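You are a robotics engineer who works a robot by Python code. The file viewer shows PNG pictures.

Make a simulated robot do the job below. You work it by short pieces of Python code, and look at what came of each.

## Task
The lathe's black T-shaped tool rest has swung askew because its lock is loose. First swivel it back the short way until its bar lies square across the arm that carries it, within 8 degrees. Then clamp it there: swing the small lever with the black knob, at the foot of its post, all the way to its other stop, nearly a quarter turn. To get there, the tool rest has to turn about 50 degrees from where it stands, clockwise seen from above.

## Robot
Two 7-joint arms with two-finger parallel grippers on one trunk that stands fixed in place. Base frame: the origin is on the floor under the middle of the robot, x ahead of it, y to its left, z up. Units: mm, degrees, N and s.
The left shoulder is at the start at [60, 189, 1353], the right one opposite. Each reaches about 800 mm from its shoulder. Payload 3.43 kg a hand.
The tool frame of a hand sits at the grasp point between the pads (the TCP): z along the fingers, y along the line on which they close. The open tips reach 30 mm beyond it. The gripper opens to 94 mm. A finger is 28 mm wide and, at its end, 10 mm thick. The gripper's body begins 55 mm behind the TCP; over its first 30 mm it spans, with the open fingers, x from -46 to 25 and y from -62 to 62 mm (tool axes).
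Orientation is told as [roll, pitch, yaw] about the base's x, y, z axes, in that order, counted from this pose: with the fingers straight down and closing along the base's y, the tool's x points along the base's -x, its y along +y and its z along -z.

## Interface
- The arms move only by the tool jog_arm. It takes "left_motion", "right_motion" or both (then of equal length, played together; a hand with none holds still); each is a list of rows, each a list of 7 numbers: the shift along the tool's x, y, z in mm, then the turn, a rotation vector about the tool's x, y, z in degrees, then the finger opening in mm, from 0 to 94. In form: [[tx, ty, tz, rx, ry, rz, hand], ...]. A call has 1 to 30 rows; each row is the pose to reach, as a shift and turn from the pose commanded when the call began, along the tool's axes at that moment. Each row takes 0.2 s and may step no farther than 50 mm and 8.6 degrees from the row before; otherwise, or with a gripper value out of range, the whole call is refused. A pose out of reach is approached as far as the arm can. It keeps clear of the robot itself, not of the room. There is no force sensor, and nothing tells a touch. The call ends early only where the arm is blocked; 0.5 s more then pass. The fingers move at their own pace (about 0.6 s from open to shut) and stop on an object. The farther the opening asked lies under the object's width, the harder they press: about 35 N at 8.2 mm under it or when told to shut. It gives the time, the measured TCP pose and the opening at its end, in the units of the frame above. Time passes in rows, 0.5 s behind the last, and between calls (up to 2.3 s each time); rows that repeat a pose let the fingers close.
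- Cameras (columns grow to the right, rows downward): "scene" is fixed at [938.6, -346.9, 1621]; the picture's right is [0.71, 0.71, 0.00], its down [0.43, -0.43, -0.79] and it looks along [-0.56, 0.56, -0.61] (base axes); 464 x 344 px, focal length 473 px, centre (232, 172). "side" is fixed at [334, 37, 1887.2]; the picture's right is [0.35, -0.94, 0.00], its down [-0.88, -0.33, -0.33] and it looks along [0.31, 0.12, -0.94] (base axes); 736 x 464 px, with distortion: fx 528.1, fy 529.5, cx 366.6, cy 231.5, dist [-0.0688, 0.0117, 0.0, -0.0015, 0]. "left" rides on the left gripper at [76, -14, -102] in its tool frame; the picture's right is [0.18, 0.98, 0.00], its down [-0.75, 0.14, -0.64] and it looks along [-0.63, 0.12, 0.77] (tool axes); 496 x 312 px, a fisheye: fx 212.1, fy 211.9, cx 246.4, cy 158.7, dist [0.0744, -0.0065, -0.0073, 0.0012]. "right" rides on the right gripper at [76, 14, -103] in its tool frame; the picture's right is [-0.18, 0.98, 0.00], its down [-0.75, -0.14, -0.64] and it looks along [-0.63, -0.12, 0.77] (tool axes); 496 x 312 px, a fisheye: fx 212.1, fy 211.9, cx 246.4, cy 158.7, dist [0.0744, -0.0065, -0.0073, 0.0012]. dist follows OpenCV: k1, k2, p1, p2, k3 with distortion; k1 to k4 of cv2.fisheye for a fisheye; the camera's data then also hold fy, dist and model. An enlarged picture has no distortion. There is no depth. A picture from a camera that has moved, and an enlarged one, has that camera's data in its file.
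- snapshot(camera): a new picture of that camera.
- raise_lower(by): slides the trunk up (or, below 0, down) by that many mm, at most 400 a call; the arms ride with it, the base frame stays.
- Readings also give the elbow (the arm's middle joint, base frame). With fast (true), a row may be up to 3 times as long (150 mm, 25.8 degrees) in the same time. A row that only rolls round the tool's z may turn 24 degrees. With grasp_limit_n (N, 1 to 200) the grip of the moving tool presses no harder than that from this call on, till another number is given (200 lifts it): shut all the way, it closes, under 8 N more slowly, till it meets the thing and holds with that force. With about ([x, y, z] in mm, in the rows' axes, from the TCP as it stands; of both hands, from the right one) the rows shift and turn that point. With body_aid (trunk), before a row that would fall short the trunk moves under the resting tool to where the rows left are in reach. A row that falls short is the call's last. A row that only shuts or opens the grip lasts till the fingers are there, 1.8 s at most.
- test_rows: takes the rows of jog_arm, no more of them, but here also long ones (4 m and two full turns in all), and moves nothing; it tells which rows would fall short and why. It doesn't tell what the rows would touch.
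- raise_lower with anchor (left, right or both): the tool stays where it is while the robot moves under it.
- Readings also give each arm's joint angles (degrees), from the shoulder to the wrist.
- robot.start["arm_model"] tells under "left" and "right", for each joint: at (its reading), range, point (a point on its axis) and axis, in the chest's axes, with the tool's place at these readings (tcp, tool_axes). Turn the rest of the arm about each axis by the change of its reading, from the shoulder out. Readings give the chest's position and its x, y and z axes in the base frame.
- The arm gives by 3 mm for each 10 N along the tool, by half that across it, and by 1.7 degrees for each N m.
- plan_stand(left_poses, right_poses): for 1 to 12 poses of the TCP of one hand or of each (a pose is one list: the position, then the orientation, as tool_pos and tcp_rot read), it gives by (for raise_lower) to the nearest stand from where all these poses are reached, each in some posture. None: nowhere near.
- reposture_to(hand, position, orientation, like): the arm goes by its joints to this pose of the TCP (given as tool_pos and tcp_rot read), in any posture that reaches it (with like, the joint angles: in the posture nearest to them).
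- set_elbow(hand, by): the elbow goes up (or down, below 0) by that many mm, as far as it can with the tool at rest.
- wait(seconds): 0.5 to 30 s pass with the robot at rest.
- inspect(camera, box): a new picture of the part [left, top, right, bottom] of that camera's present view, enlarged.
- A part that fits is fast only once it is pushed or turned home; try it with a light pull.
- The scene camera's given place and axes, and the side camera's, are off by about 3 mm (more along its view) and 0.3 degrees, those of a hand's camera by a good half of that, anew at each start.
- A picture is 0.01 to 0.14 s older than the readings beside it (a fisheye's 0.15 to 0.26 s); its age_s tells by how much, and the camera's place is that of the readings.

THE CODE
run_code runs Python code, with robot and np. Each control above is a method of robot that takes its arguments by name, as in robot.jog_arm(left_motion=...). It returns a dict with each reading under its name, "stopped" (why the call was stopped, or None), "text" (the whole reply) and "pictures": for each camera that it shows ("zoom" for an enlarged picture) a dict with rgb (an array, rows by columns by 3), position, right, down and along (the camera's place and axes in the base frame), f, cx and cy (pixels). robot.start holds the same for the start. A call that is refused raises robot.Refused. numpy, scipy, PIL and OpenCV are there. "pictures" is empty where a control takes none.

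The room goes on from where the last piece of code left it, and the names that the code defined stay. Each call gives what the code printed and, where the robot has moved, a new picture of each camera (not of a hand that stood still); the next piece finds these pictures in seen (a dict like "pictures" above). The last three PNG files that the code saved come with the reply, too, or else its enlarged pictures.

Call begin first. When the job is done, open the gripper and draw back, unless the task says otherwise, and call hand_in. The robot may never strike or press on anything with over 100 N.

Request:
begin()

```text
The code runs in /workdir/runs/start0.
time_s: 0.0
left_tool_pos: [361.3, 199.9, 1278.4]
left_tcp_rot: [0.0, 0.1, 0.0]
left_grip_width: 93.8
left_joint angles: [2.2, 8.6, 3.4, 124.8, 0.0, 43.1, -2.2]
left_elbow: [152.0, 191.7, 1660.4]
right_tool_pos: [343.5, -64.1, 1318.5]
right_tcp_rot: [0.0, -0.1, 0.1]
right_grip_width: 93.8
right_joint angles: [-23.8, 7.1, 0.4, 120.4, 0.0, 52.1, 23.8]
right_elbow: [126.2, -158.7, 1663.8]
trunk travel left (down, up): [-925.0, 65.0]
chest position: [2.1, 0.8, 1351.8]
chest axes: [[1.0, 0.0, -0.0009], [0.0, 1.0, -0.0003], [0.0009, 0.0003, 1.0]]
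at 0 s; pictures: scene, right, left, side
```

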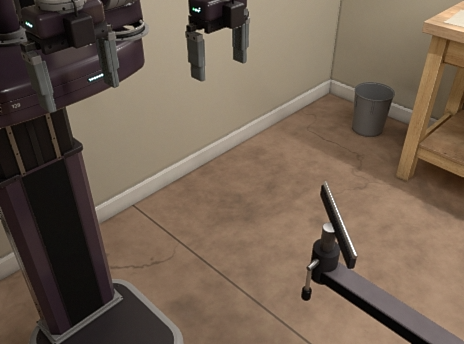

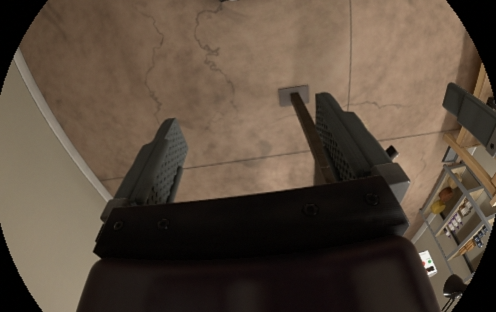

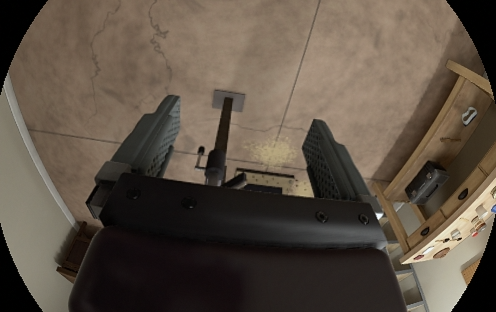

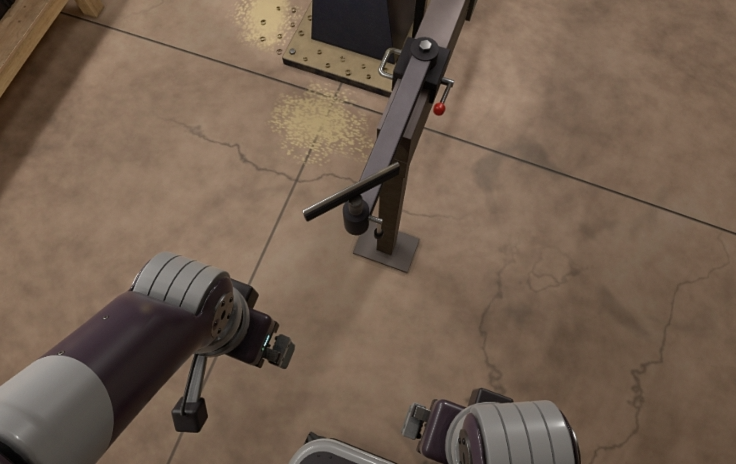

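```python
from PIL import Image
import cv2, json
print({k:(v if k not in('pictures',) else None) for k,v in robot.start.items()})
for c,p in robot.start['pictures'].items(): print(c,{k:v for k,v in p.items() if k!='rgb'})
a=robot.inspect(camera='scene',box=[280,170,400,310])
b=robot.inspect(camera='side',box=[290,140,430,260])
for r in (a,b):
    p=r['pictures']['zoom'];print(p['rgb'].shape,{k:v for k,v in p.items() if k!='rgb'})
```

```text
{'stopped': None, 'text': 'time_s: 0.0\nleft_tool_pos: [361.3, 199.9, 1278.4]\nleft_tcp_rot: [0.0, 0.1, 0.0]\nleft_grip_width: 93.8\nleft_joint angles: [2.2, 8.6, 3.4, 124.8, 0.0, 43.1, -2.2]\nleft_elbow: [152.0, 191.7, 1660.4]\nright_tool_pos: [343.5, -64.1, 1318.5]\nright_tcp_rot: [0.0, -0.1, 0.1]\nright_grip_width: 93.8\nright_joint angles: [-23.8, 7.1, 0.4, 120.4, 0.0, 52.1, 23.8]\nright_elbow: [126.2, -158.7, 1663.8]\ntrunk travel left (down, up): [-925.0, 65.0]\nchest position: [2.1, 0.8, 1351.8]\nchest axes: [[1.0, 0.0, -0.0009], [0.0, 1.0, -0.0003], [0.0009, 0.0003, 1.0]]', 'time_s': 0.0, 'left_tool_pos': [361.3, 199.9, 1278.4], 'left_tcp_rot': [0.0, 0.1, 0.0], 'left_grip_width': 93.8, 'left_joint angles': [2.2, 8.6, 3.4, 124.8, 0.0, 43.1, -2.2], 'left_elbow': [152.0, 191.7, 1660.4], 'right_tool_pos': [343.5, -64.1, 1318.5], 'right_tcp_rot': [0.0, -0.1, 0.1], 'right_grip_width': 93.8, 'right_joint angles': [-23.8, 7.1, 0.4, 120.4, 0.0, 52.1, 23.8], 'right_elbow': [126.2, -158.7, 1663.8], 'trunk travel left (down, up)': [-925.0, 65.0], 'chest position': [2.1, 0.8, 1351.8], 'chest axes': [[1.0, 0.0, -0.0009], [0.0, 1.0, -0.0003], [0.0009, 0.0003, 1.0]], 'pictures': None, 'arm_model': {'left': {'at': [2.25, 8.63, 3.41, 124.83, -0.01, 43.12, -2.24], 'range': [[-129.0, 129.0], [-18.0, 155.0], [-26.0, 95.0], [2.0, 147.0], [-164.0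, 164.0], [-115.0, 55.0], [-172.0, 172.0]], 'point': [[58.8, 188.4, -99.5], [58.7, 188.4, 0.5], [82.4, 189.3, 157.5], [149.3, 191.8, 305.6], [233.7, 195.2, 266.2], [359.5, 200.1, 132.1], [359.5, 200.2, 62.1]], 'axis': [[-0.0009, -0.0003, 1.0], [-0.0392, 0.9992, 0.0003], [-0.0392, 0.9992, 0.0003], [-0.0392, 0.9992, 0.0003], [-0.6837, -0.027, 0.7293], [-0.0391, 0.9992, 0.0004], [-0.001, -0.0004, 1.0]], 'slides': [False, False, False, False, False, False, False], 'tcp': [359.7, 200.2, -72.9], 'tool_axes': [[-1.0, 0.0, -0.001], [0.0, 1.0, 0.0004], [0.001, 0.0004, -1.0]]}, 'right': {'at': [-23.77, 7.12, 0.4, 120.43, -0.01, 52.05, 23.78], 'range': [[-129.0, 129.0], [-18.0, 155.0], [-26.0, 95.0], [2.0, 147.0], [-164.0, 164.0], [-115.0, 55.0], [-172.0, 172.0]], 'point': [[58.8, -189.3, -99.6], [58.7, -189.3, 0.4], [76.6, -181.4, 157.9], [126.9, -159.2, 310.9], [208.9, -123.1, 285.1], [341.8, -64.6, 172.1], [341.8, -64.6, 102.1]], 'axis': [[0.0009, 0.0003, -1.0], [-0.4031, 0.9152, -0.0001], [-0.4031, 0.9152, -0.0001], [-0.4031, 0.9152, -0.0001], [0.7223, 0.3181, -0.6141], [-0.4032, 0.9151, -0.0002], [0.001, 0.0003, -1.0]], 'slides': [False, False, False, False, False, False, False], 'tcp': [342.0, -64.5, -32.9], 'tool_axes': [[-1.0, 0.0, -0.001], [0.0, 1.0, 0.0003], [0.001, 0.0003, -1.0]]}}}
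scene {'position': array([ 938.6, -346.9, 1621. ]), 'right': array([0.7072, 0.707 , 0.    ]), 'down': array([ 0.429 , -0.4291, -0.7949]), 'along': array([-0.562 ,  0.5622, -0.6068]), 'f': 472.6, 'cx': 232.0, 'cy': 172.0, 'age_s': 0.101}
right {'position': array([ 268.1,  -51. , 1421.7]), 'right': array([ 1.824e-01,  9.832e-01, -4.000e-04]), 'down': array([ 0.7544, -0.1398,  0.6412]), 'along': array([ 0.6305, -0.1172, -0.7673]), 'f': 212.1, 'cx': 246.4, 'cy': 158.7, 'fy': 211.9, 'dist': array([ 0.0744, -0.0065, -0.0073,  0.0012]), 'model': 'fisheye', 'age_s': 0.234}
left {'position': array([ 285.6,  186.9, 1381. ]), 'right': array([-0.1828,  0.9831, -0.0016]), 'down': array([0.7541, 0.1412, 0.6415]), 'along': array([ 0.631 ,  0.1161, -0.7671]), 'f': 212.1, 'cx': 246.4, 'cy': 158.7, 'fy': 211.9, 'dist': array([ 0.0744, -0.0065, -0.0073,  0.0012]), 'model': 'fisheye', 'age_s': 0.249}
side {'position': array([ 334. ,   37. , 1887.2]), 'right': array([ 0.3505, -0.9365,  0.    ]), 'down': array([-0.8836, -0.3307, -0.3315]), 'along': array([ 0.3105,  0.1162, -0.9435]), 'f': 528.1, 'cx': 366.6, 'cy': 231.5, 'fy': 529.5, 'dist': array([-0.0688,  0.0117,  0.    , -0.0015,  0.    ]), 'model': 'radial', 'age_s': 0.083}
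(344, 464, 3) {'position': array([ 938.6, -346.9, 1621. ]), 'right': array([0.7072, 0.707 , 0.    ]), 'down': array([ 0.429 , -0.4291, -0.7949]), 'along': array([-0.562 ,  0.5622, -0.6068]), 'f': 1161.2, 'cx': -33.4, 'cy': 4.9, 'age_s': 0.101}
(461, 736, 3) {'position': array([ 334. ,   37. , 1887.2]), 'right': array([ 0.3505, -0.9365,  0.    ]), 'down': array([-0.8836, -0.3307, -0.3315]), 'along': array([ 0.3105,  0.1162, -0.9435]), 'f': 2026.2, 'cx': 393.2, 'cy': 351.3, 'age_s': 0.083}
at 0 s; pictures: 002_zoom.png, 003_zoom.png
```

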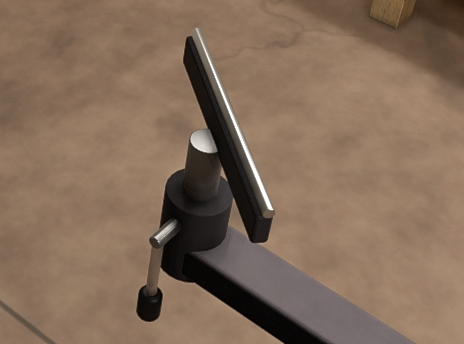

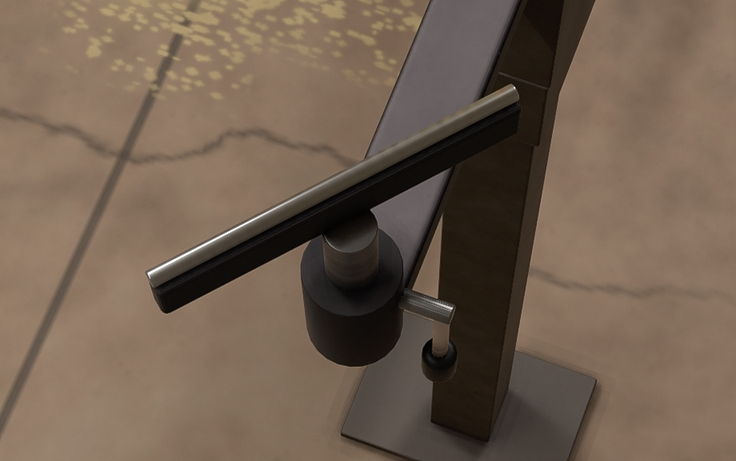

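```python
def ray(p,uv):
    u,v=uv
    f=p['f'];fy=p.get('fy',f)
    m=p.get('model')
    K=np.array([[f,0,p['cx']],[0,fy,p['cy']],[0,0,1.]])
    pt=np.array([[[u,v]]],float)
    if m=='fisheye': x,y=cv2.fisheye.undistortPoints(pt,K,np.array(p['dist'],float))[0,0]
    elif m=='radial': x,y=cv2.undistortPoints(pt,K,np.array(p['dist'],float))[0,0]
    else: x,y=(u-p['cx'])/f,(v-p['cy'])/fy
    d=np.array(p['along'])+x*np.array(p['right'])+y*np.array(p['down'])
    return np.array(p['position'],float),d/np.linalg.norm(d)
def tri(*obs):
    A=np.zeros((3,3));b=np.zeros(3);rs=[]
    for p,uv in obs:
        o,d=ray(p,uv);M=np.eye(3)-np.outer(d,d);A+=M;b+=M@o;rs.append((o,M))
    X=np.linalg.solve(A,b)
    return X.round(1),[round(float(np.linalg.norm(M@(X-o))),1) for o,M in rs]
def proj(p,X):
    X=np.atleast_2d(np.array(X,float))-p['position']
    c=np.stack([X@p['right'],X@p['down'],X@p['along']],1)
    f=p['f'];fy=p.get('fy',f);m=p.get('model')
    K=np.array([[f,0,p['cx']],[0,fy,p['cy']],[0,0,1.]])
    if m=='fisheye': return cv2.fisheye.projectPoints(c[None],np.zeros(3),np.zeros(3),K,np.array(p['dist'],float))[0][0]
    if m=='radial': return cv2.projectPoints(c,np.zeros(3),np.zeros(3),K,np.array(p['dist'],float))[0][:,0]
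    return np.stack([f*c[:,0]/c[:,2]+p['cx'],fy*c[:,1]/c[:,2]+p['cy']],1)
def onz(p,uv,z):
    o,d=ray(p,uv);return (o+d*(z-o[2])/d[2]).round(1)
A=a['pictures']['zoom'];B=b['pictures']['zoom']
for n,u,v in [('bar far-left',(195,31),(150,277)),('bar right',(270,213),(515,91)),('post top',(203,140),(350,230)),('hub end',(156,241),(450,313)),('knob',(149,303),(439,361)),('boss top',(198,191),(352,272))]:
    print(n,tri((A,u),(B,v)))
a2=robot.inspect(camera='scene',box=[296,230,356,305])
b2=robot.inspect(camera='side',box=[330,185,400,245])
b3=robot.inspect(camera='side',box=[300,0,520,220])
```

```text
bar far-left (array([ 589.4,  240.9, 1092.1]), [2.0, 2.0])
bar right (array([ 726.6,  127. , 1091.6]), [0.5, 0.5])
post top (array([ 648.3,  173.9, 1068.1]), [1.8, 1.8])
hub end (array([ 650.8,  127. , 1004.9]), [0.7, 0.7])
knob (array([650.3, 130.7, 934.3]), [0.7, 0.7])
boss top (array([ 649.4,  175. , 1017.7]), [0.6, 0.6])
at 0 s; pictures: 004_zoom.png, 005_zoom.png, 006_zoom.png
```

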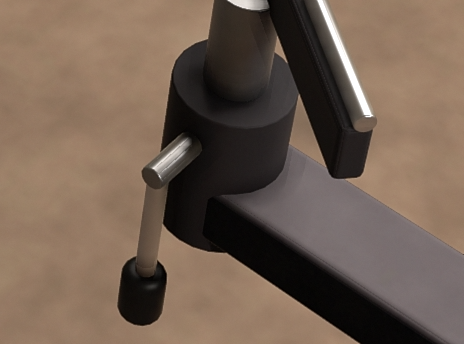

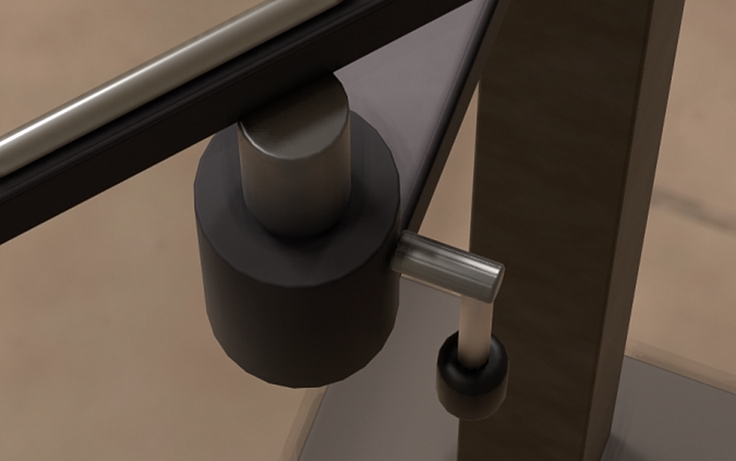

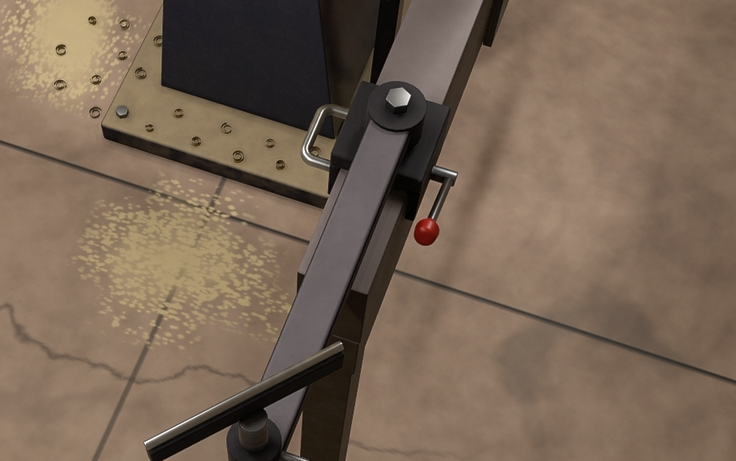

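```python
from scipy.spatial.transform import Rotation as Rot, Slerp
R0=np.diag([-1.,1,-1])
def Rm(rpy): return Rot.from_euler('xyz',rpy,degrees=True).as_matrix()@R0
def rpy(R): return Rot.from_matrix(R@R0.T).as_euler('xyz',degrees=True)
last=robot.start
def pose(h): return np.array(last[h+'_tool_pos'],float),Rm(last[h+'_tcp_rot'])
def show(r):
    print({k:r[k] for k in r if k not in('pictures','text','chest axes')})
def rows_to(h,poses,g,p0=None):
    p,R=p0 if p0 is not None else pose(h)
    out=[]
    for i,(q,Q) in enumerate(poses):
        gg=g[i] if hasattr(g,'__len__') else g
        out.append([*map(float,R.T@(q-p)),*map(float,Rot.from_matrix(R.T@Q).as_rotvec(degrees=True)),float(gg)])
    return out
def line(p,R,q,Q,step=30,ast=6,n=None):
    ang=np.degrees(Rot.from_matrix(R.T@Q).magnitude())
    n=n or max(1,int(np.ceil(max(np.linalg.norm(q-p)/step,ang/ast))))
    s=Slerp([0,1],Rot.from_matrix([R,Q]))
    return [(p+(q-p)*t,s(t).as_matrix()) for t in np.arange(1,n+1)/n]
def jog(h,rows,**k):
    global last
    last=robot.jog_arm(**{h+'_motion':rows},**k)
    print('stopped',last['stopped'],last[h+'_tool_pos'],last[h+'_tcp_rot'],last[h+'_grip_width'],last[h+'_joint angles'],last['chest position'])
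    return last
def goto(h,q,Q,g,step=30,ast=6,test=False,**k):
    p,R=pose(h)
    rows=rows_to(h,line(p,R,np.array(q,float),Q,step,ast),g)
    if test: print(robot.test_rows(**{h+'_motion':rows})['text']);return
    return jog(h,rows,**k)
# arm direction from side camera
C=b3['pictures']['zoom']
for z in (985,995,1005):
    print(z,onz(C,(372,122),z),onz(C,(262,385),z),onz(C,(409,133),z),onz(C,(287,433),z),onz(C,(398,100),z+15))
goto('left',[650,190,1190],Rm([0,0,-40]),94,test=True)
goto('left',[650,190,1190],Rm([0,0,-40]),94)
```

```text
985 [1023.1  192.8  985. ] [716.1 193.7 985. ] [1023.5  154.1  985. ] [679.9 156.  985. ] [1045.4  174.6 1000. ]
995 [1015.4  191.1  995. ] [711.8 191.9 995. ] [1015.9  152.8  995. ] [676.1 154.7 995. ] [1037.3  173.  1010. ]
1005 [1007.8  189.3 1005. ] [ 707.6  190.2 1005. ] [1008.3  151.5 1005. ] [ 672.2  153.4 1005. ] [1029.3  171.5 1020. ]
left hand would fall short: row 8, 9, 10, 11 (row 8: joint 3, 6 at its end (1 is at the shoulder); short by 11.0 mm and 1.0 degrees; no clear posture reaches the last pose from here; it does with the tool turned by [1.0, -15.0, 0.0] degrees about the base axes; with body_aid the robot looks for a place from which the rows are in reach)
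stopped None [562.0, 194.5, 1217.2] [0.2, -0.7, -28.0] 93.8 [0.6, 47.0, -1.5, 79.2, 0.1, 54.6, -28.6] [1.8, -0.4, 1352.3]
at 3 s; pictures: scene, left, side
```

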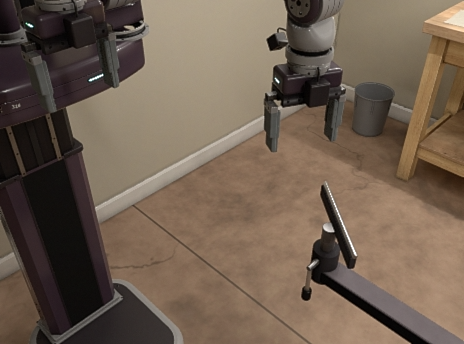

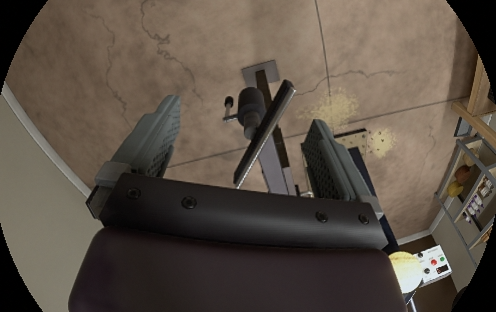

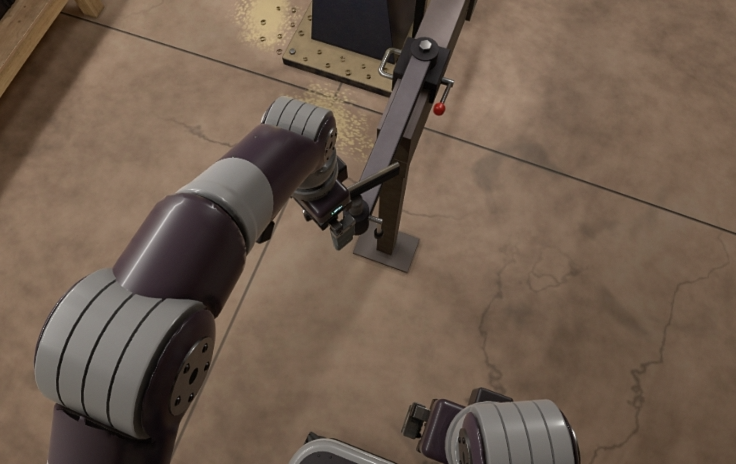

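```python
z=robot.inspect(camera='left',box=[200,60,320,200])
for poses in ([[658,184,1105,0,0,-40],[662,175,1105,0,0,-90]],[[658,184,1105,0,0,-40],[662,175,1105,0,0,-90],[658,184,1160,0,0,-40],[662,175,1160,0,0,-90]],[[630,207,1090,0,0,-40],[662,212,1090,0,0,-90]]):
    print(robot.plan_stand(left_poses=poses)['text'])
Rl=np.array([[0,-1,0],[0,0,1],[-1,0,0.]])
print(np.linalg.det(Rl),rpy(Rl))
```

```text
by: None
by: None
by: None
solution.py:74: UserWarning: Gimbal lock detected. Setting third angle to zero since it is not possible to uniquely determine all angles.
1.0 [ 90. -90.   0.]
at 3 s; pictures: scene, side, 010_zoom.png
```

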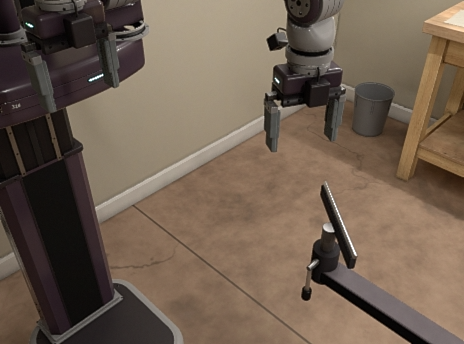

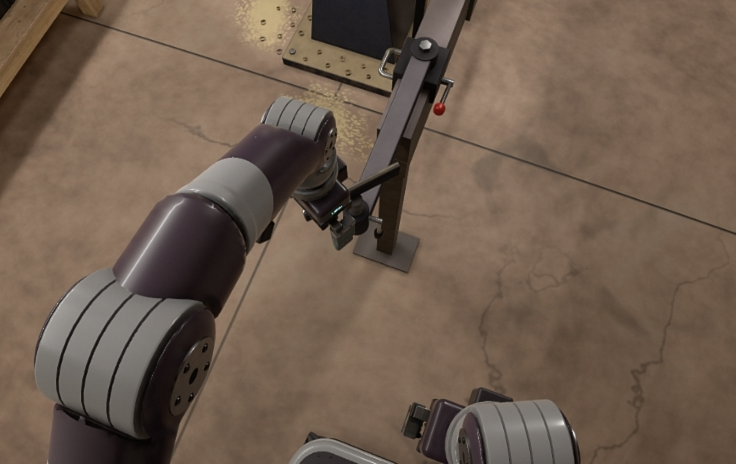

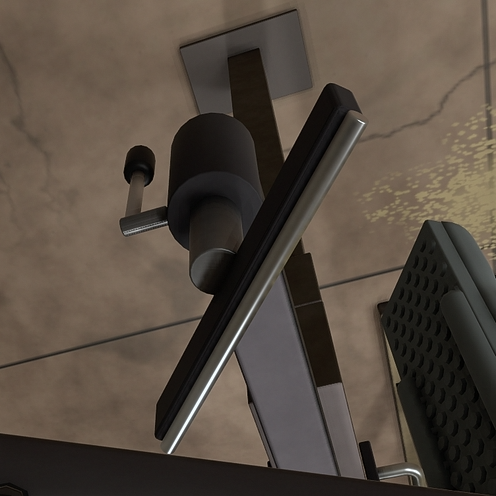

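```python
L1=z['pictures']['zoom']
print('rod left',tri((A,(195,31)),(B,(151,277)),(L1,(357,118))))
print('rod right',tri((A,(269,214)),(B,(513,92)),(L1,(169,451))))
print('knob',tri((A,(149,303)),(B,(439,361)),(L1,(139,165))))
print('hub end',tri((A,(156,241)),(B,(450,313)),(L1,(123,226))))
print('post top',tri((A,(205,140)),(B,(350,228)),(L1,(214,271))))
print('left end bottom inner',tri((B,(166,314)),(L1,(329,84))))
print('left end top inner',tri((B,(159,292)),(L1,(340,108))))
print('right end bottom inner',tri((A,(252,242)),(B,(518,132)),(L1,(157,405))))
print('right end top inner',tri((A,(255,220)),(B,(520,109)),(L1,(155,437))))
z1=robot.inspect(camera='left',box=[268,72,304,108])
z2=robot.inspect(camera='scene',box=[325,235,375,275])
```

```text
rod left (array([ 588.7,  241.2, 1091. ]), [1.4, 2.6, 1.4])
rod right (array([ 726.2,  127.4, 1090.5]), [0.9, 1.0, 0.2])
knob (array([649.6, 130.7, 933.4]), [0.1, 1.5, 1.5])
hub end (array([ 649.7,  127.1, 1003.6]), [0.3, 2.0, 2.3])
post top (array([ 648.6,  174.6, 1067.1]), [0.9, 2.4, 1.6])
left end bottom inner (array([ 586.9,  237.2, 1059. ]), [1.2, 1.2])
left end top inner (array([ 587.9,  238.1, 1081. ]), [1.7, 1.7])
right end bottom inner (array([ 720.9,  122.4, 1063.7]), [0.4, 1.1, 1.3])
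right end top inner (array([ 721.1,  122. , 1085.1]), [1.1, 1.9, 0.8])
at 3 s; pictures: 015_zoom.png, 016_zoom.png
```

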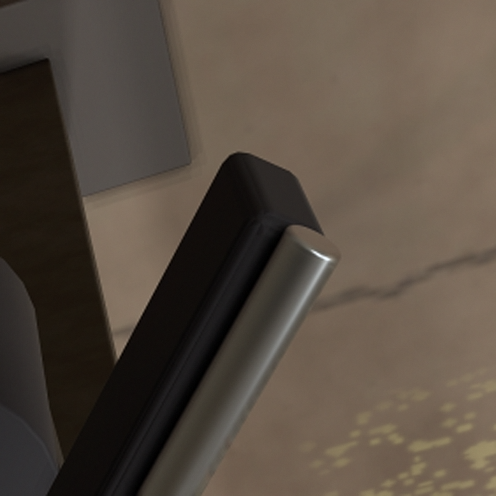

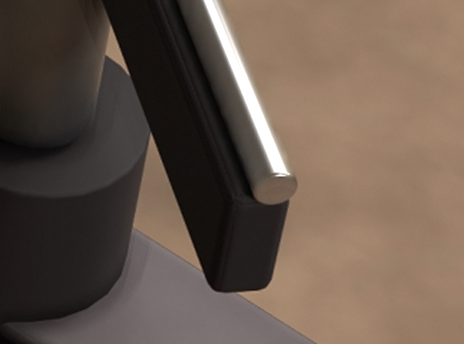

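```python
AX=np.array([648.8,174.7,0.])
def Rz(a): return Rot.from_euler('z',a,degrees=True).as_matrix()
Rh=np.array([[0,0,1],[1,0,0],[0,1,0.]])  # x=+y, y=+z, z=+x
def gp(th,back=0,off=-20,s=60):
    Q=Rz(th+off)@Rh
    q=AX+Rz(th)@np.array([12,s,1078.])
    return q-back*Q[:,2],Q
TH0=50.3
q,Q=gp(TH0,80)
p,R=pose('left')
path=[(np.array([q[0],q[1],1200]),Q),(q,Q),gp(TH0)]+[gp(t) for t in (40,30,20,10,0)]+[gp(0,80)]
print(robot.test_rows(left_motion=rows_to('left',path,80))['text'])
print(robot.plan_stand(left_poses=[[*map(float,a),*map(float,rpy(b))] for a,b in path])['text'])
```

```text
left hand would fall short: row 1, 2, 3, 4, 5, 6, 7, 8, 9 (row 1: joint 3, 6 at its end (1 is at the shoulder); short by 8.0 mm and 19.0 degrees; another posture of the arm reaches the last pose; with body_aid the robot looks for a place from which the rows are in reach)
by: -100.0
at 3 s; pictures: scene, side
```

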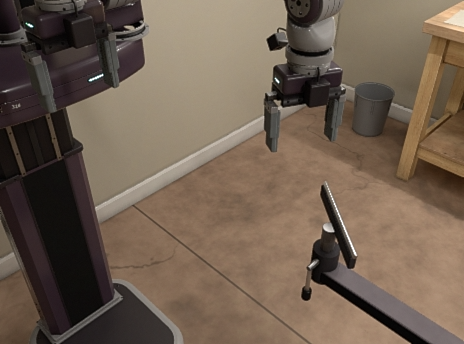

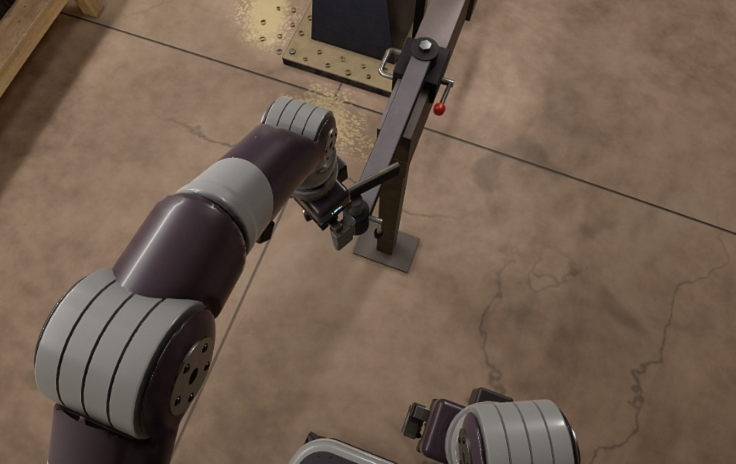

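```python
from scipy.optimize import least_squares
AM=robot.start['arm_model']
def fk(h,j,cz,pts=False):
    m=AM[h];T=np.eye(3);t=np.zeros(3);P=[]
    for i in range(7):
        ax=np.array(m['axis'][i]);pt=np.array(m['point'][i])
        P.append(T@pt+t)
        r=Rot.from_rotvec(ax/np.linalg.norm(ax)*np.radians(j[i]-m['at'][i])).as_matrix()
        t=t+T@(pt-r@pt);T=T@r
    c=np.array([2,0,cz])
    p=T@np.array(m['tcp'])+t+c;R=T@np.array(m['tool_axes']).T
    return (p,R,np.array(P)+c) if pts else (p,R)
def ik(h,q,Q,cz,j0):
    rg=np.array(AM[h]['range']);j0=np.clip(j0,rg[:,0]+3.1,rg[:,1]-3.1)
    def f(j):
        p,R=fk(h,j,cz)
        return np.r_[p-q,300*Rot.from_matrix(R@Q.T).as_rotvec(),0.01*(j-j0)]
    s=least_squares(f,j0,bounds=(rg[:,0]+3,rg[:,1]-3),max_nfev=60)
    return s.x,np.linalg.norm(s.fun[:6])
print(fk('left',last['left_joint angles'],1352.3))
np.set_printoptions(suppress=True,precision=1,linewidth=160)
for cz in (1352,1250,1150):
  for j0 in ([0,50,20,100,0,-70,-90],[0,50,20,100,-45,-70,0],[0,50,20,100,120,50,120]):
    j=np.array(j0,float);out=[]
    for q,Q in [gp(TH0,80),gp(TH0),gp(25),gp(0),gp(0,80)]:
        j,e=ik('left',q,Q,cz,j);out.append((j,e))
    print(cz,j0,[round(e,1) for j,e in out],out[0][0],out[-2][0])
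```

```text
(array([ 559.08705526,  193.26468697, 1217.57280601]), array([[-0.88331426,  0.46860054,  0.01306139],
       [ 0.4686283 ,  0.88339486, -0.0010244 ],
       [-0.0120184 ,  0.00521607, -0.99991475]]))
1352 [0, 50, 20, 100, 0, -70, -90] [np.float64(0.0), np.float64(0.0), np.float64(0.0), np.float64(0.0), np.float64(0.0)] [-19.9  71.6  24.9  86.9  50.3 -92.2 -87.3] [ 16.   82.1  12.6  68.7 -37.1 -76.5 -80. ]
1352 [0, 50, 20, 100, -45, -70, 0] [np.float64(0.0), np.float64(0.0), np.float64(0.0), np.float64(0.0), np.float64(0.0)] [-19.9  74.7  18.8  91.1  50.3 -92.9 -86.5] [ 16.   84.4   7.4  72.1 -37.  -77.1 -80.4]
1352 [0, 50, 20, 100, 120, 50, 120] [np.float64(204.6), np.float64(171.8), np.float64(54.3), np.float64(33.1), np.float64(64.2)] [ 15.2  36.1  92.   26.3 161.   52.  102. ] [ 14.   63.8  70.9   5.  138.   52.  115.7]
1250 [0, 50, 20, 100, 0, -70, -90] [np.float64(0.0), np.float64(0.0), np.float64(0.0), np.float64(0.0), np.float64(0.0)] [-19.9  52.2  25.3 102.5  50.2 -89.9 -90. ] [ 16.   63.2  14.2  83.9 -37.4 -74.9 -78.7]
1250 [0, 50, 20, 100, -45, -70, 0] [np.float64(0.0), np.float64(0.0), np.float64(0.0), np.float64(0.0), np.float64(0.0)] [-19.9  55.8  18.6 106.8  50.2 -90.7 -89.1] [ 16.   66.    8.4  87.7 -37.3 -75.5 -79.2]
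1250 [0, 50, 20, 100, 120, 50, 120] [np.float64(193.2), np.float64(171.0), np.float64(49.9), np.float64(9.7), np.float64(58.5)] [ 16.2  -3.6  92.   65.1 161.   52.  101.9] [ 15.3  39.8  88.7   5.  134.1  52.  121.4]
1150 [0, 50, 20, 100, 0, -70, -90] [np.float64(0.0), np.float64(0.0), np.float64(0.0), np.float64(0.0), np.float64(0.0)] [-19.9  35.7  20.5 114.3  50.6 -83.9 -97.3] [ 16.   48.8  10.7  94.5 -38.9 -69.2 -74. ]
1150 [0, 50, 20, 100, -45, -70, 0] [np.float64(0.0), np.float64(0.0), np.float64(0.0), np.float64(0.0), np.float64(0.0)] [-19.9  39.2  14.2 118.1  50.5 -84.5 -96.5] [ 16.   51.6   5.2  97.8 -38.8 -69.6 -74.4]
1150 [0, 50, 20, 100, 120, 50, 120] [np.float64(181.7), np.float64(163.5), np.float64(44.0), np.float64(0.0), np.float64(35.3)] [ 16.2 -15.   92.   69.4 161.   52.  101.9] [ 16.   18.7  86.   25.9 131.8  52.  124.5]
at 3 s; pictures: none, as the robot has not moved
```

```python
HUB=np.array([649.8,131.,1003.8])
def Ry(a): return Rot.from_euler('y',a,degrees=True).as_matrix()
def Rx(a): return Rot.from_euler('x',a,degrees=True).as_matrix()
Rv=np.array([[0,0,1],[0,-1,0],[1,0,0.]]) # x=+z,y=-y,z=+x
def lp(ph,yaw=60,back=0,r=70.5,el=0):
    Q=Ry(ph)@Rz(yaw)@Ry(-el)@Rv
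    return HUB+Ry(ph)@np.array([0,0,-r])-back*Q[:,2],Q
for cz in (1200,1100,1000):
 for yaw in (50,65,80):
  for j0 in ([0,60,20,80,60,-70,90],[0,60,20,80,60,-70,-90]):
    j=np.array(j0,float);out=[]
    for q,Q in [lp(0,yaw,80),lp(0,yaw),lp(30,yaw),lp(60,yaw),lp(90,yaw),lp(90,yaw,70)]:
        j,e=ik('right',q,Q,cz,j);out.append((j,e))
    print(cz,yaw,[round(float(e),1) for j,e in out],out[1][0],out[-2][0])
p,R=pose('left')
q,Q=gp(TH0,80)
path=[(np.array([540,194,1240.]),Ry(-40)@R),(np.array([540,194,1240.]),Ry(-90)@R),(np.array([540,194,1240.]),Rh),(np.array([q[0],q[1],1240]),Q),(q,Q),gp(TH0)]+[gp(t) for t in (40,30,20,10,0)]+[gp(0,80)]
print(robot.test_rows(left_motion=rows_to('left',path,80))['text'])
```

```text
1200 50 [79.7, 103.6, 131.5, 0.0, 7.5, 21.3] [-25.4  93.  -12.3  80.7 -16.6 -71.2 169. ] [-17.9  74.5 -12.1  68.5  65.6  52.  154. ]
1200 50 [0.0, 0.0, 0.0, 0.0, 0.0, 0.0] [ -19.7   87.5   15.3   43.4  -35.2  -61.2 -161.3] [ -17.5   71.7   -3.6   60.7 -116.1  -54.4  -23.8]
1200 65 [112.1, 136.4, 228.3, 336.4, 438.2, 422.2] [-20.   91.4 -12.3  86.4 -34.9 -76.7 169. ] [  6.1  79.3   8.3 144.  -63.3 -96.9 169. ]
1200 65 [0.0, 0.0, 0.0, 0.0, 0.0, 0.0] [ -15.   102.6   -0.3   32.3  -59.5  -62.7 -142.1] [-14.5  76.4  -3.9  61.2 -99.6 -62.8 -38.1]
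1200 80 [155.7, 169.8, 255.7, 352.4, 442.7, 425.0] [-16.3  90.7 -12.3  88.  -50.1 -79.1 169. ] [   2.9   85.6    7.7  144.   -73.6 -107.1  169. ]
1200 80 [7.7, 26.7, 0.0, 0.0, 0.0, 0.0] [ -12.4  115.2  -12.3   19.6  -77.1  -68.5 -124.7] [-12.9  85.5  -7.5  58.6 -87.6 -73.9 -45.8]
1100 50 [86.0, 105.8, 0.0, 0.0, 22.0, 40.5] [-26.1  78.  -12.3  93.2 -15.1 -69.4 169. ] [-18.7  61.  -12.2  75.4  62.1  52.  161.4]
1100 50 [0.0, 0.0, 0.0, 0.0, 0.0, 0.0] [ -19.7   68.4   15.6   63.1  -34.9  -62.  -161.8] [ -17.5   62.1   -6.9   63.9 -121.6  -59.1  -13.8]
1100 65 [119.2, 140.9, 26.3, 13.8, 48.5, 69.4] [-20.6  78.1 -12.3  97.6 -33.8 -76.5 169. ] [-18.   61.3 -12.3  82.5  81.9  52.  144.5]
1100 65 [0.0, 0.0, 0.0, 0.0, 0.0, 0.0] [ -15.    76.6    9.7   52.4  -57.8  -64.8 -146. ] [ -14.5   62.8   -2.4   65.5 -103.4  -64.4  -29.7]
1100 80 [162.4, 175.3, 266.4, 363.2, 453.5, 438.5] [-16.6  78.7 -12.3  98.3 -49.3 -80.2 169. ] [   1.9   76.9   18.5  144.   -79.  -112.   169. ]
1100 80 [0.0, 0.0, 0.0, 0.0, 0.0, 0.0] [ -12.1   97.2   -5.1   28.4  -78.4  -71.1 -122.3] [-12.9  67.8  -1.5  65.2 -89.1 -73.8 -40.5]
1000 50 [102.7, 112.6, 0.0, 0.0, 44.8, 66.9] [-28.6  63.6 -12.3  99.   -9.5 -60.5 169. ] [-19.6  49.8 -12.3  78.5  59.1  52.  169. ]
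1000 50 [0.0, 0.0, 0.0, 0.0, 0.0, 0.0] [ -19.7   53.9   13.9   73.2  -37.   -57.1 -157.8] [ -17.5   57.2  -10.1   57.5 -127.7  -67.5   -0.3]
1000 65 [139.0, 155.2, 12.6, 11.3, 57.7, 81.4] [-22.7  65.2 -12.3 104.8 -29.5 -72.3 169. ] [-18.7  50.5 -12.3  83.3  77.2  52.  155.7]
1000 65 [0.0, 0.0, 0.0, 0.0, 0.0, 0.0] [ -15.    61.4    9.7   62.8  -59.9  -62.3 -141.3] [ -14.5   55.2   -5.3   63.8 -108.6  -67.8  -16.7]
1000 80 [181.8, 192.1, 287.8, 385.8, 476.5, 463.3] [-17.8  67.  -12.3 106.2 -46.6 -79.4 169. ] [   4.4   67.9   29.1  144.   -84.7 -112.   169. ]
1000 80 [0.0, 0.0, 0.0, 0.0, 0.0, 0.0] [ -12.1   75.4    1.5   44.2  -78.2  -71.2 -122.9] [-12.9  56.7  -1.5  66.1 -92.1 -73.9 -29.8]
every row is in reach
at 3 s; pictures: scene, side
```

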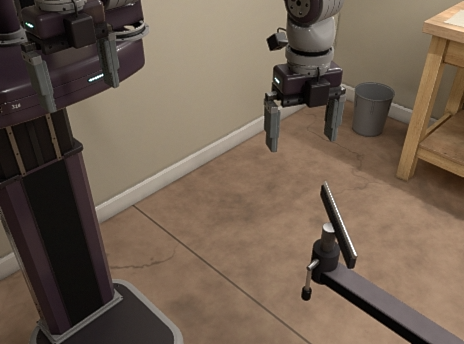

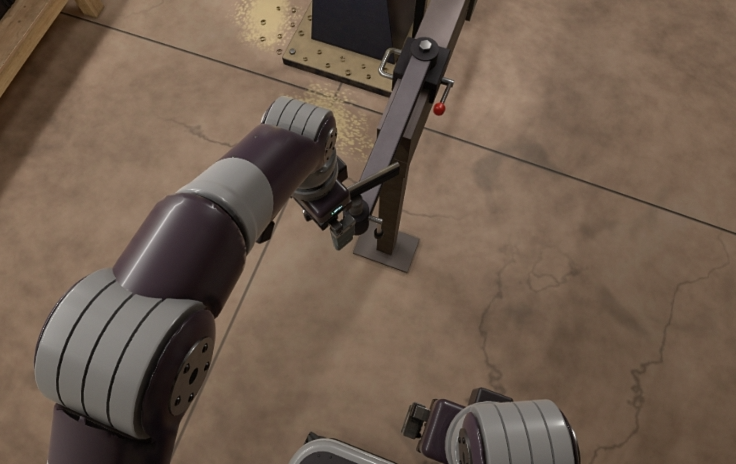

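```python
goto('right',[380,-280,1318],Rm([0,0,0]),94,step=40)
p,R=pose('left')
q,Q=gp(TH0,90)
goto('left',[540,194,1260],Ry(-45)@R,80,ast=8)
goto('left',[550,194,1290],Ry(-90)@R,80,ast=8)
goto('left',[550,194,1300],Rh,80,ast=8)
goto('left',[q[0],q[1],1328],Q,80,ast=7)
```

```text
stopped None [380.8, -282.0, 1317.5] [0.0, 0.0, 0.1] 93.8 [16.1, 10.3, 1.4, 115.0, 0.0, 53.3, -16.1] [2.2, -0.4, 1352.2]
stopped None [541.2, 194.2, 1260.3] [25.4, -39.0, -37.0] 79.8 [0.8, 14.8, 19.9, 113.1, -2.2, -13.3, -26.3] [1.4, -0.2, 1351.0]
stopped None [549.9, 194.7, 1288.9] [92.0, -62.0, -92.0] 79.8 [1.3, 20.3, 40.0, 111.5, -1.5, -82.8, -27.9] [1.4, -0.4, 1352.0]
stopped None [550.8, 194.2, 1301.8] [90.2, 0.3, -90.1] 79.8 [1.1, 17.4, 39.8, 112.3, -1.1, -79.8, -90.1] [1.1, -0.4, 1352.0]
stopped None [532.3, 176.2, 1326.3] [89.7, 0.2, -59.6] 79.8 [-21.5, 17.7, 34.6, 109.1, 53.3, -78.5, -105.0] [1.2, -0.8, 1352.0]
at 15 s; pictures: scene, right, left, side
```

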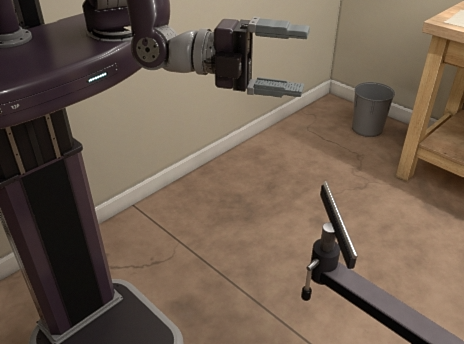

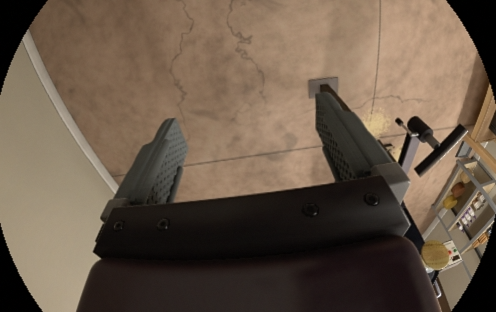

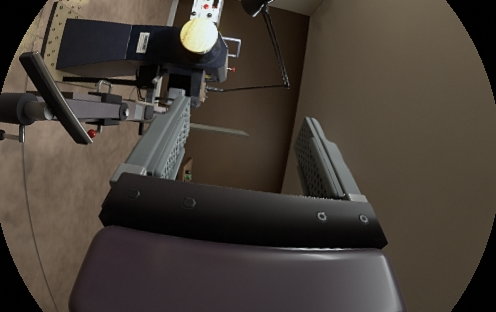

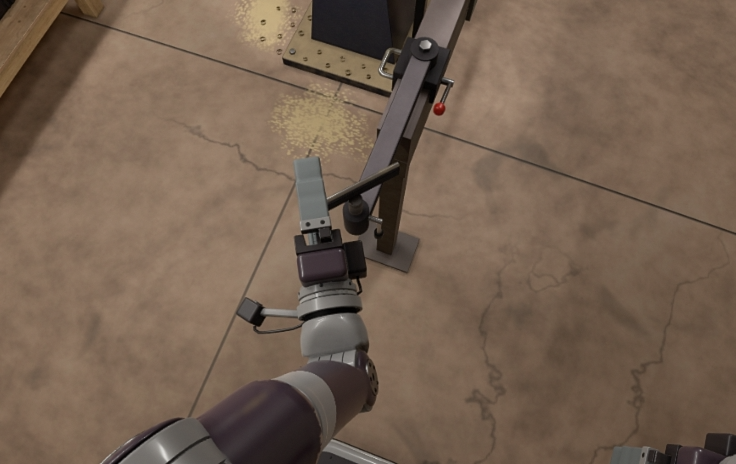

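```python
last=robot.raise_lower(by=-248);show(last)
q,Q=gp(TH0,70)
goto('left',q,Q,70)
```

```text
{'stopped': None, 'time_s': 18.4, 'left_tool_pos': [530.6, 176.0, 1078.2], 'left_tcp_rot': [89.8, 0.2, -59.7], 'left_grip_width': 79.8, 'left_joint angles': [-21.5, 18.6, 33.4, 109.9, 53.1, -78.8, -104.5], 'left_elbow': [244.4, 116.8, 1326.8], 'right_tool_pos': [381.7, -282.7, 1072.5], 'right_tcp_rot': [0.0, 0.0, 0.1], 'right_grip_width': 93.8, 'right_joint angles': [16.1, 12.3, -2.4, 116.7, 0.0, 53.4, -16.1], 'right_elbow': [151.5, -215.5, 1409.6], 'trunk travel left (down, up)': [-675.0, 315.0], 'chest position': [1.8, 0.0, 1106.6]}
stopped None [549.3, 188.8, 1078.8] [90.0, -0.3, -59.8] 69.8 [-18.4, 20.6, 32.4, 107.0, 50.3, -77.0, -104.9] [1.3, 0.0, 1106.5]
at 19 s; pictures: scene, right, left, side
```

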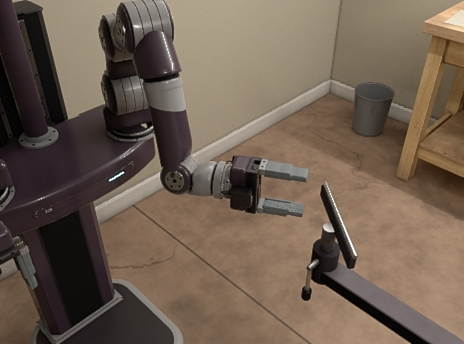

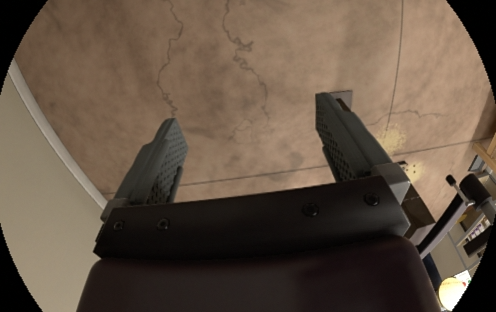

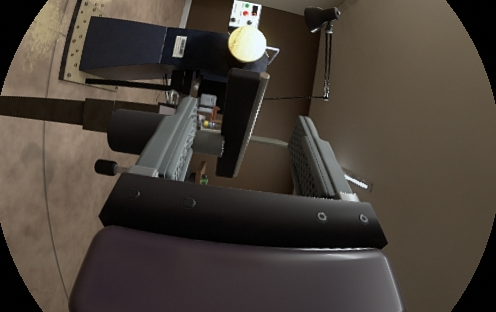

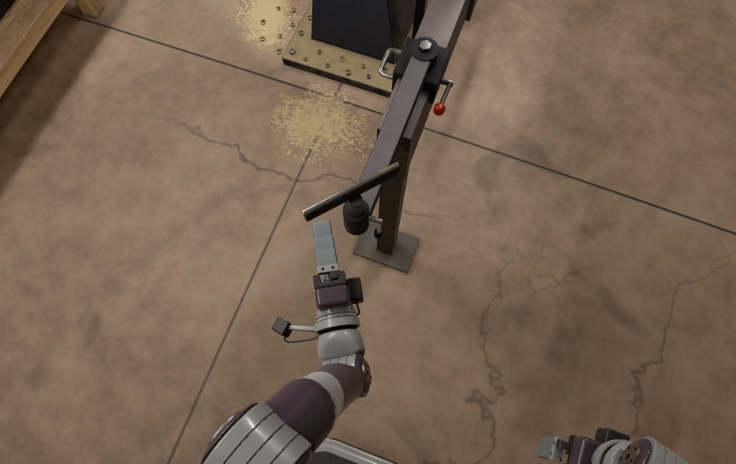

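```python
def barpts(th):
    P=[]
    for s in (90,-90):
        for o,zz in ((6,1061),(18,1061),(18,1087),(6,1087),(13,1091),(13,1095)):
            P.append(AX+Rz(th)@np.array([o,s,zz]))
    return np.array(P)
def overlay(p,P,name):
    im=np.ascontiguousarray(np.clip(255*(p['rgb']/255.)**0.6,0,255).astype(np.uint8))
    for u,v in proj(p,P): cv2.circle(im,(int(round(u)),int(round(v))),2,(0,255,0),-1)
    Image.fromarray(im).save(name)
L2=robot.inspect(camera='left',box=[180,55,310,185])['pictures']['zoom']
overlay(L2,barpts(TH0),'o1.png')
q,Q=gp(TH0,0)
goto('left',q,Q,70,step=12)
```

```text
stopped None [611.8, 220.9, 1079.9] [89.9, -0.2, -59.6] 69.8 [-10.8, 28.0, 28.3, 96.6, 44.5, -70.0, -108.4] [2.1, 0.3, 1106.5]
at 21 s; pictures: scene, left, side, o1.png
```

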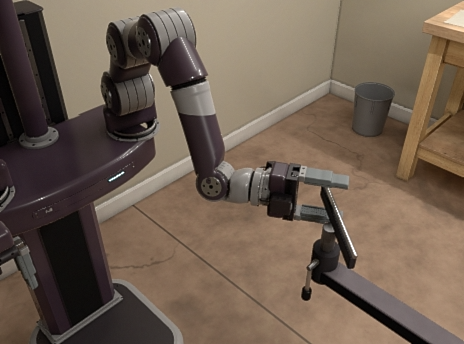

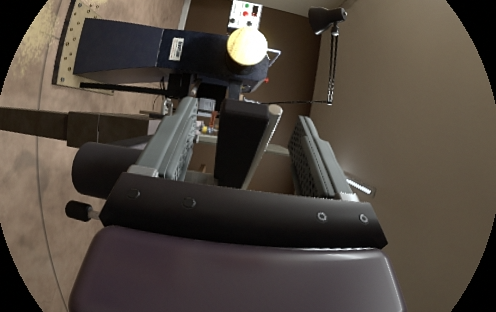

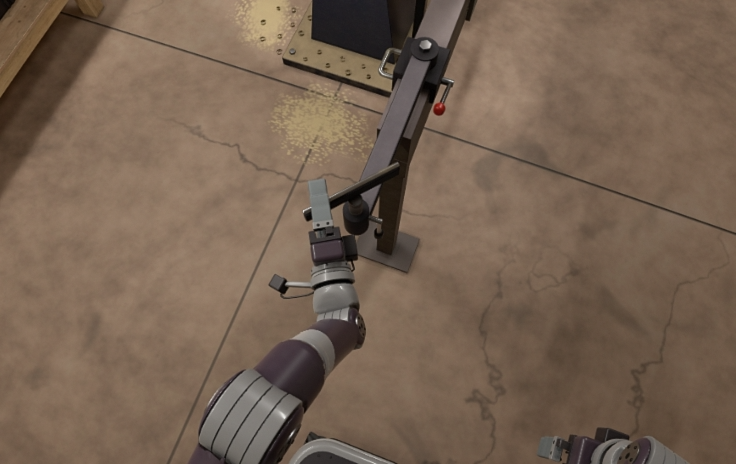

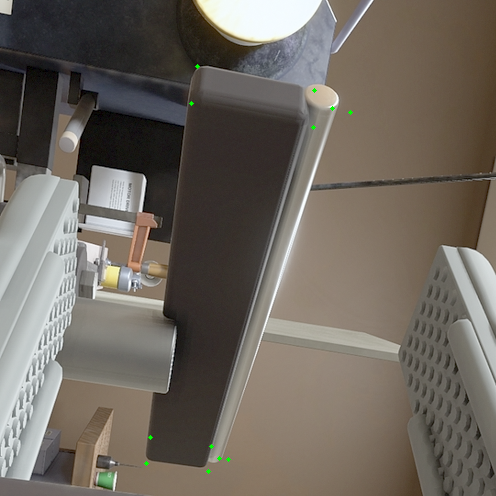

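```python
jog('left',[[0,-3,0,0,0,0,70],[0,-3,0,0,0,0,44]])
jog('left',[[0,0,0,0,0,0,0]]*3,grasp_limit_n=20)
```

```text
stopped None [610.3, 220.3, 1075.6] [89.8, -0.1, -59.6] 44.1 [-10.9, 28.3, 28.5, 96.5, 44.4, -70.3, -108.1] [2.0, 0.2, 1106.5]
stopped None [610.8, 220.6, 1075.6] [90.0, 0.0, -59.6] 36.1 [-10.8, 28.4, 28.5, 96.4, 44.4, -70.3, -108.2] [1.8, 0.3, 1106.5]
at 23 s; pictures: scene, left, side
```

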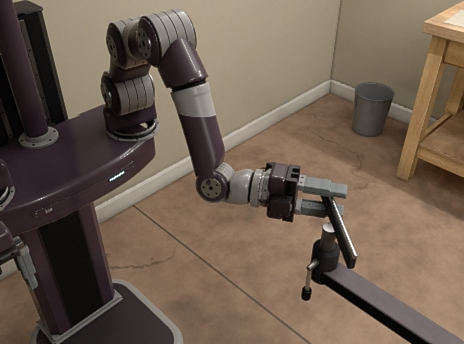

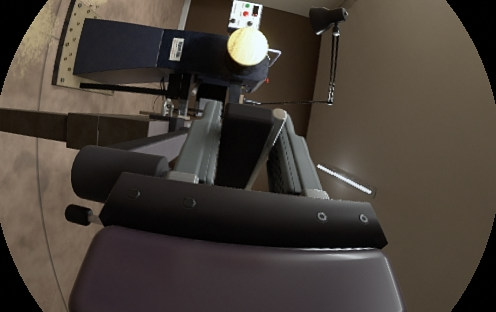

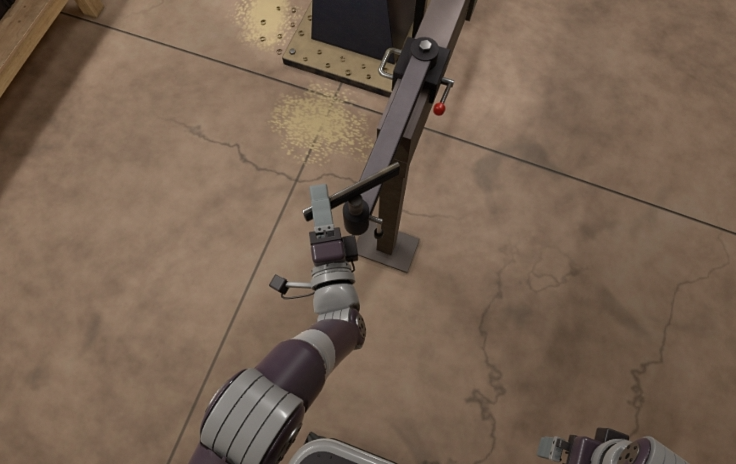

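```python
def arc(h,c,rotf,angs,g,**k):
    p,R=pose(h)
    poses=[(c+rotf(a)@(p-c),rotf(a)@R) for a in angs]
    return jog(h,rows_to(h,poses,g),**k)
arc('left',AX,Rz,np.linspace(-2,-20,10),0)
b=robot.inspect(camera='side',box=[290,140,430,260])
```

```text
stopped None [628.0, 230.4, 1074.8] [90.1, 0.1, -79.4] 36.1 [0.7, 25.9, 30.8, 98.6, 10.7, -65.8, -94.6] [0.1, -1.0, 1106.1]
at 25 s; pictures: scene, left, side, 038_zoom.png
```

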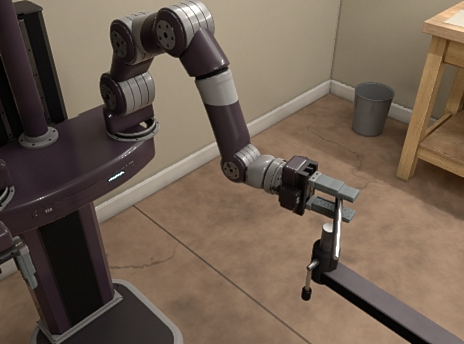

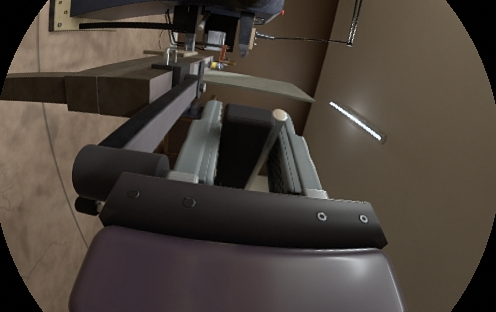

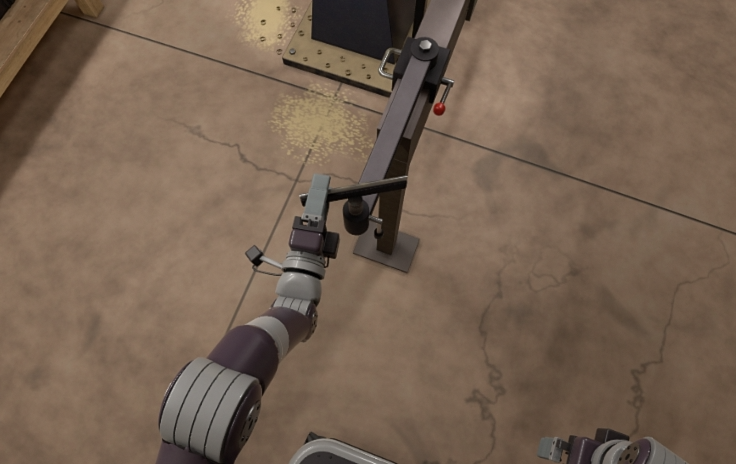

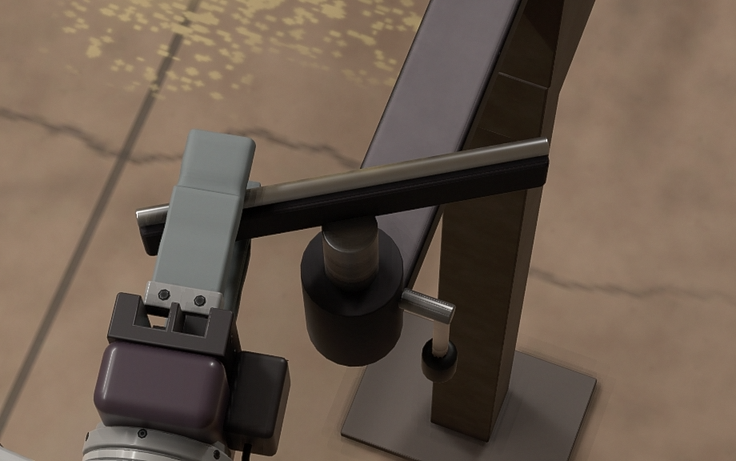

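```python
def barang(p,l,r):
    d=onz(p,l,1090)-onz(p,r,1090);return np.degrees(np.arctan2(d[1],d[0]))-90
print(barang(B,(149,277),(515,91)),barang(b['pictures']['zoom'],(137,217),(548,146)))
arc('left',AX,Rz,np.linspace(-2,-30.5,15),0)
b=robot.inspect(camera='side',box=[290,140,430,260])
```

```text
49.64521942868359 31.226679869762947
stopped None [658.3, 234.0, 1076.8] [90.0, 0.1, -110.1] 36.1 [16.0, 34.9, 25.2, 87.0, -41.0, -63.9, -69.3] [0.2, 1.4, 1105.4]
at 29 s; pictures: scene, left, side, 041_zoom.png
```

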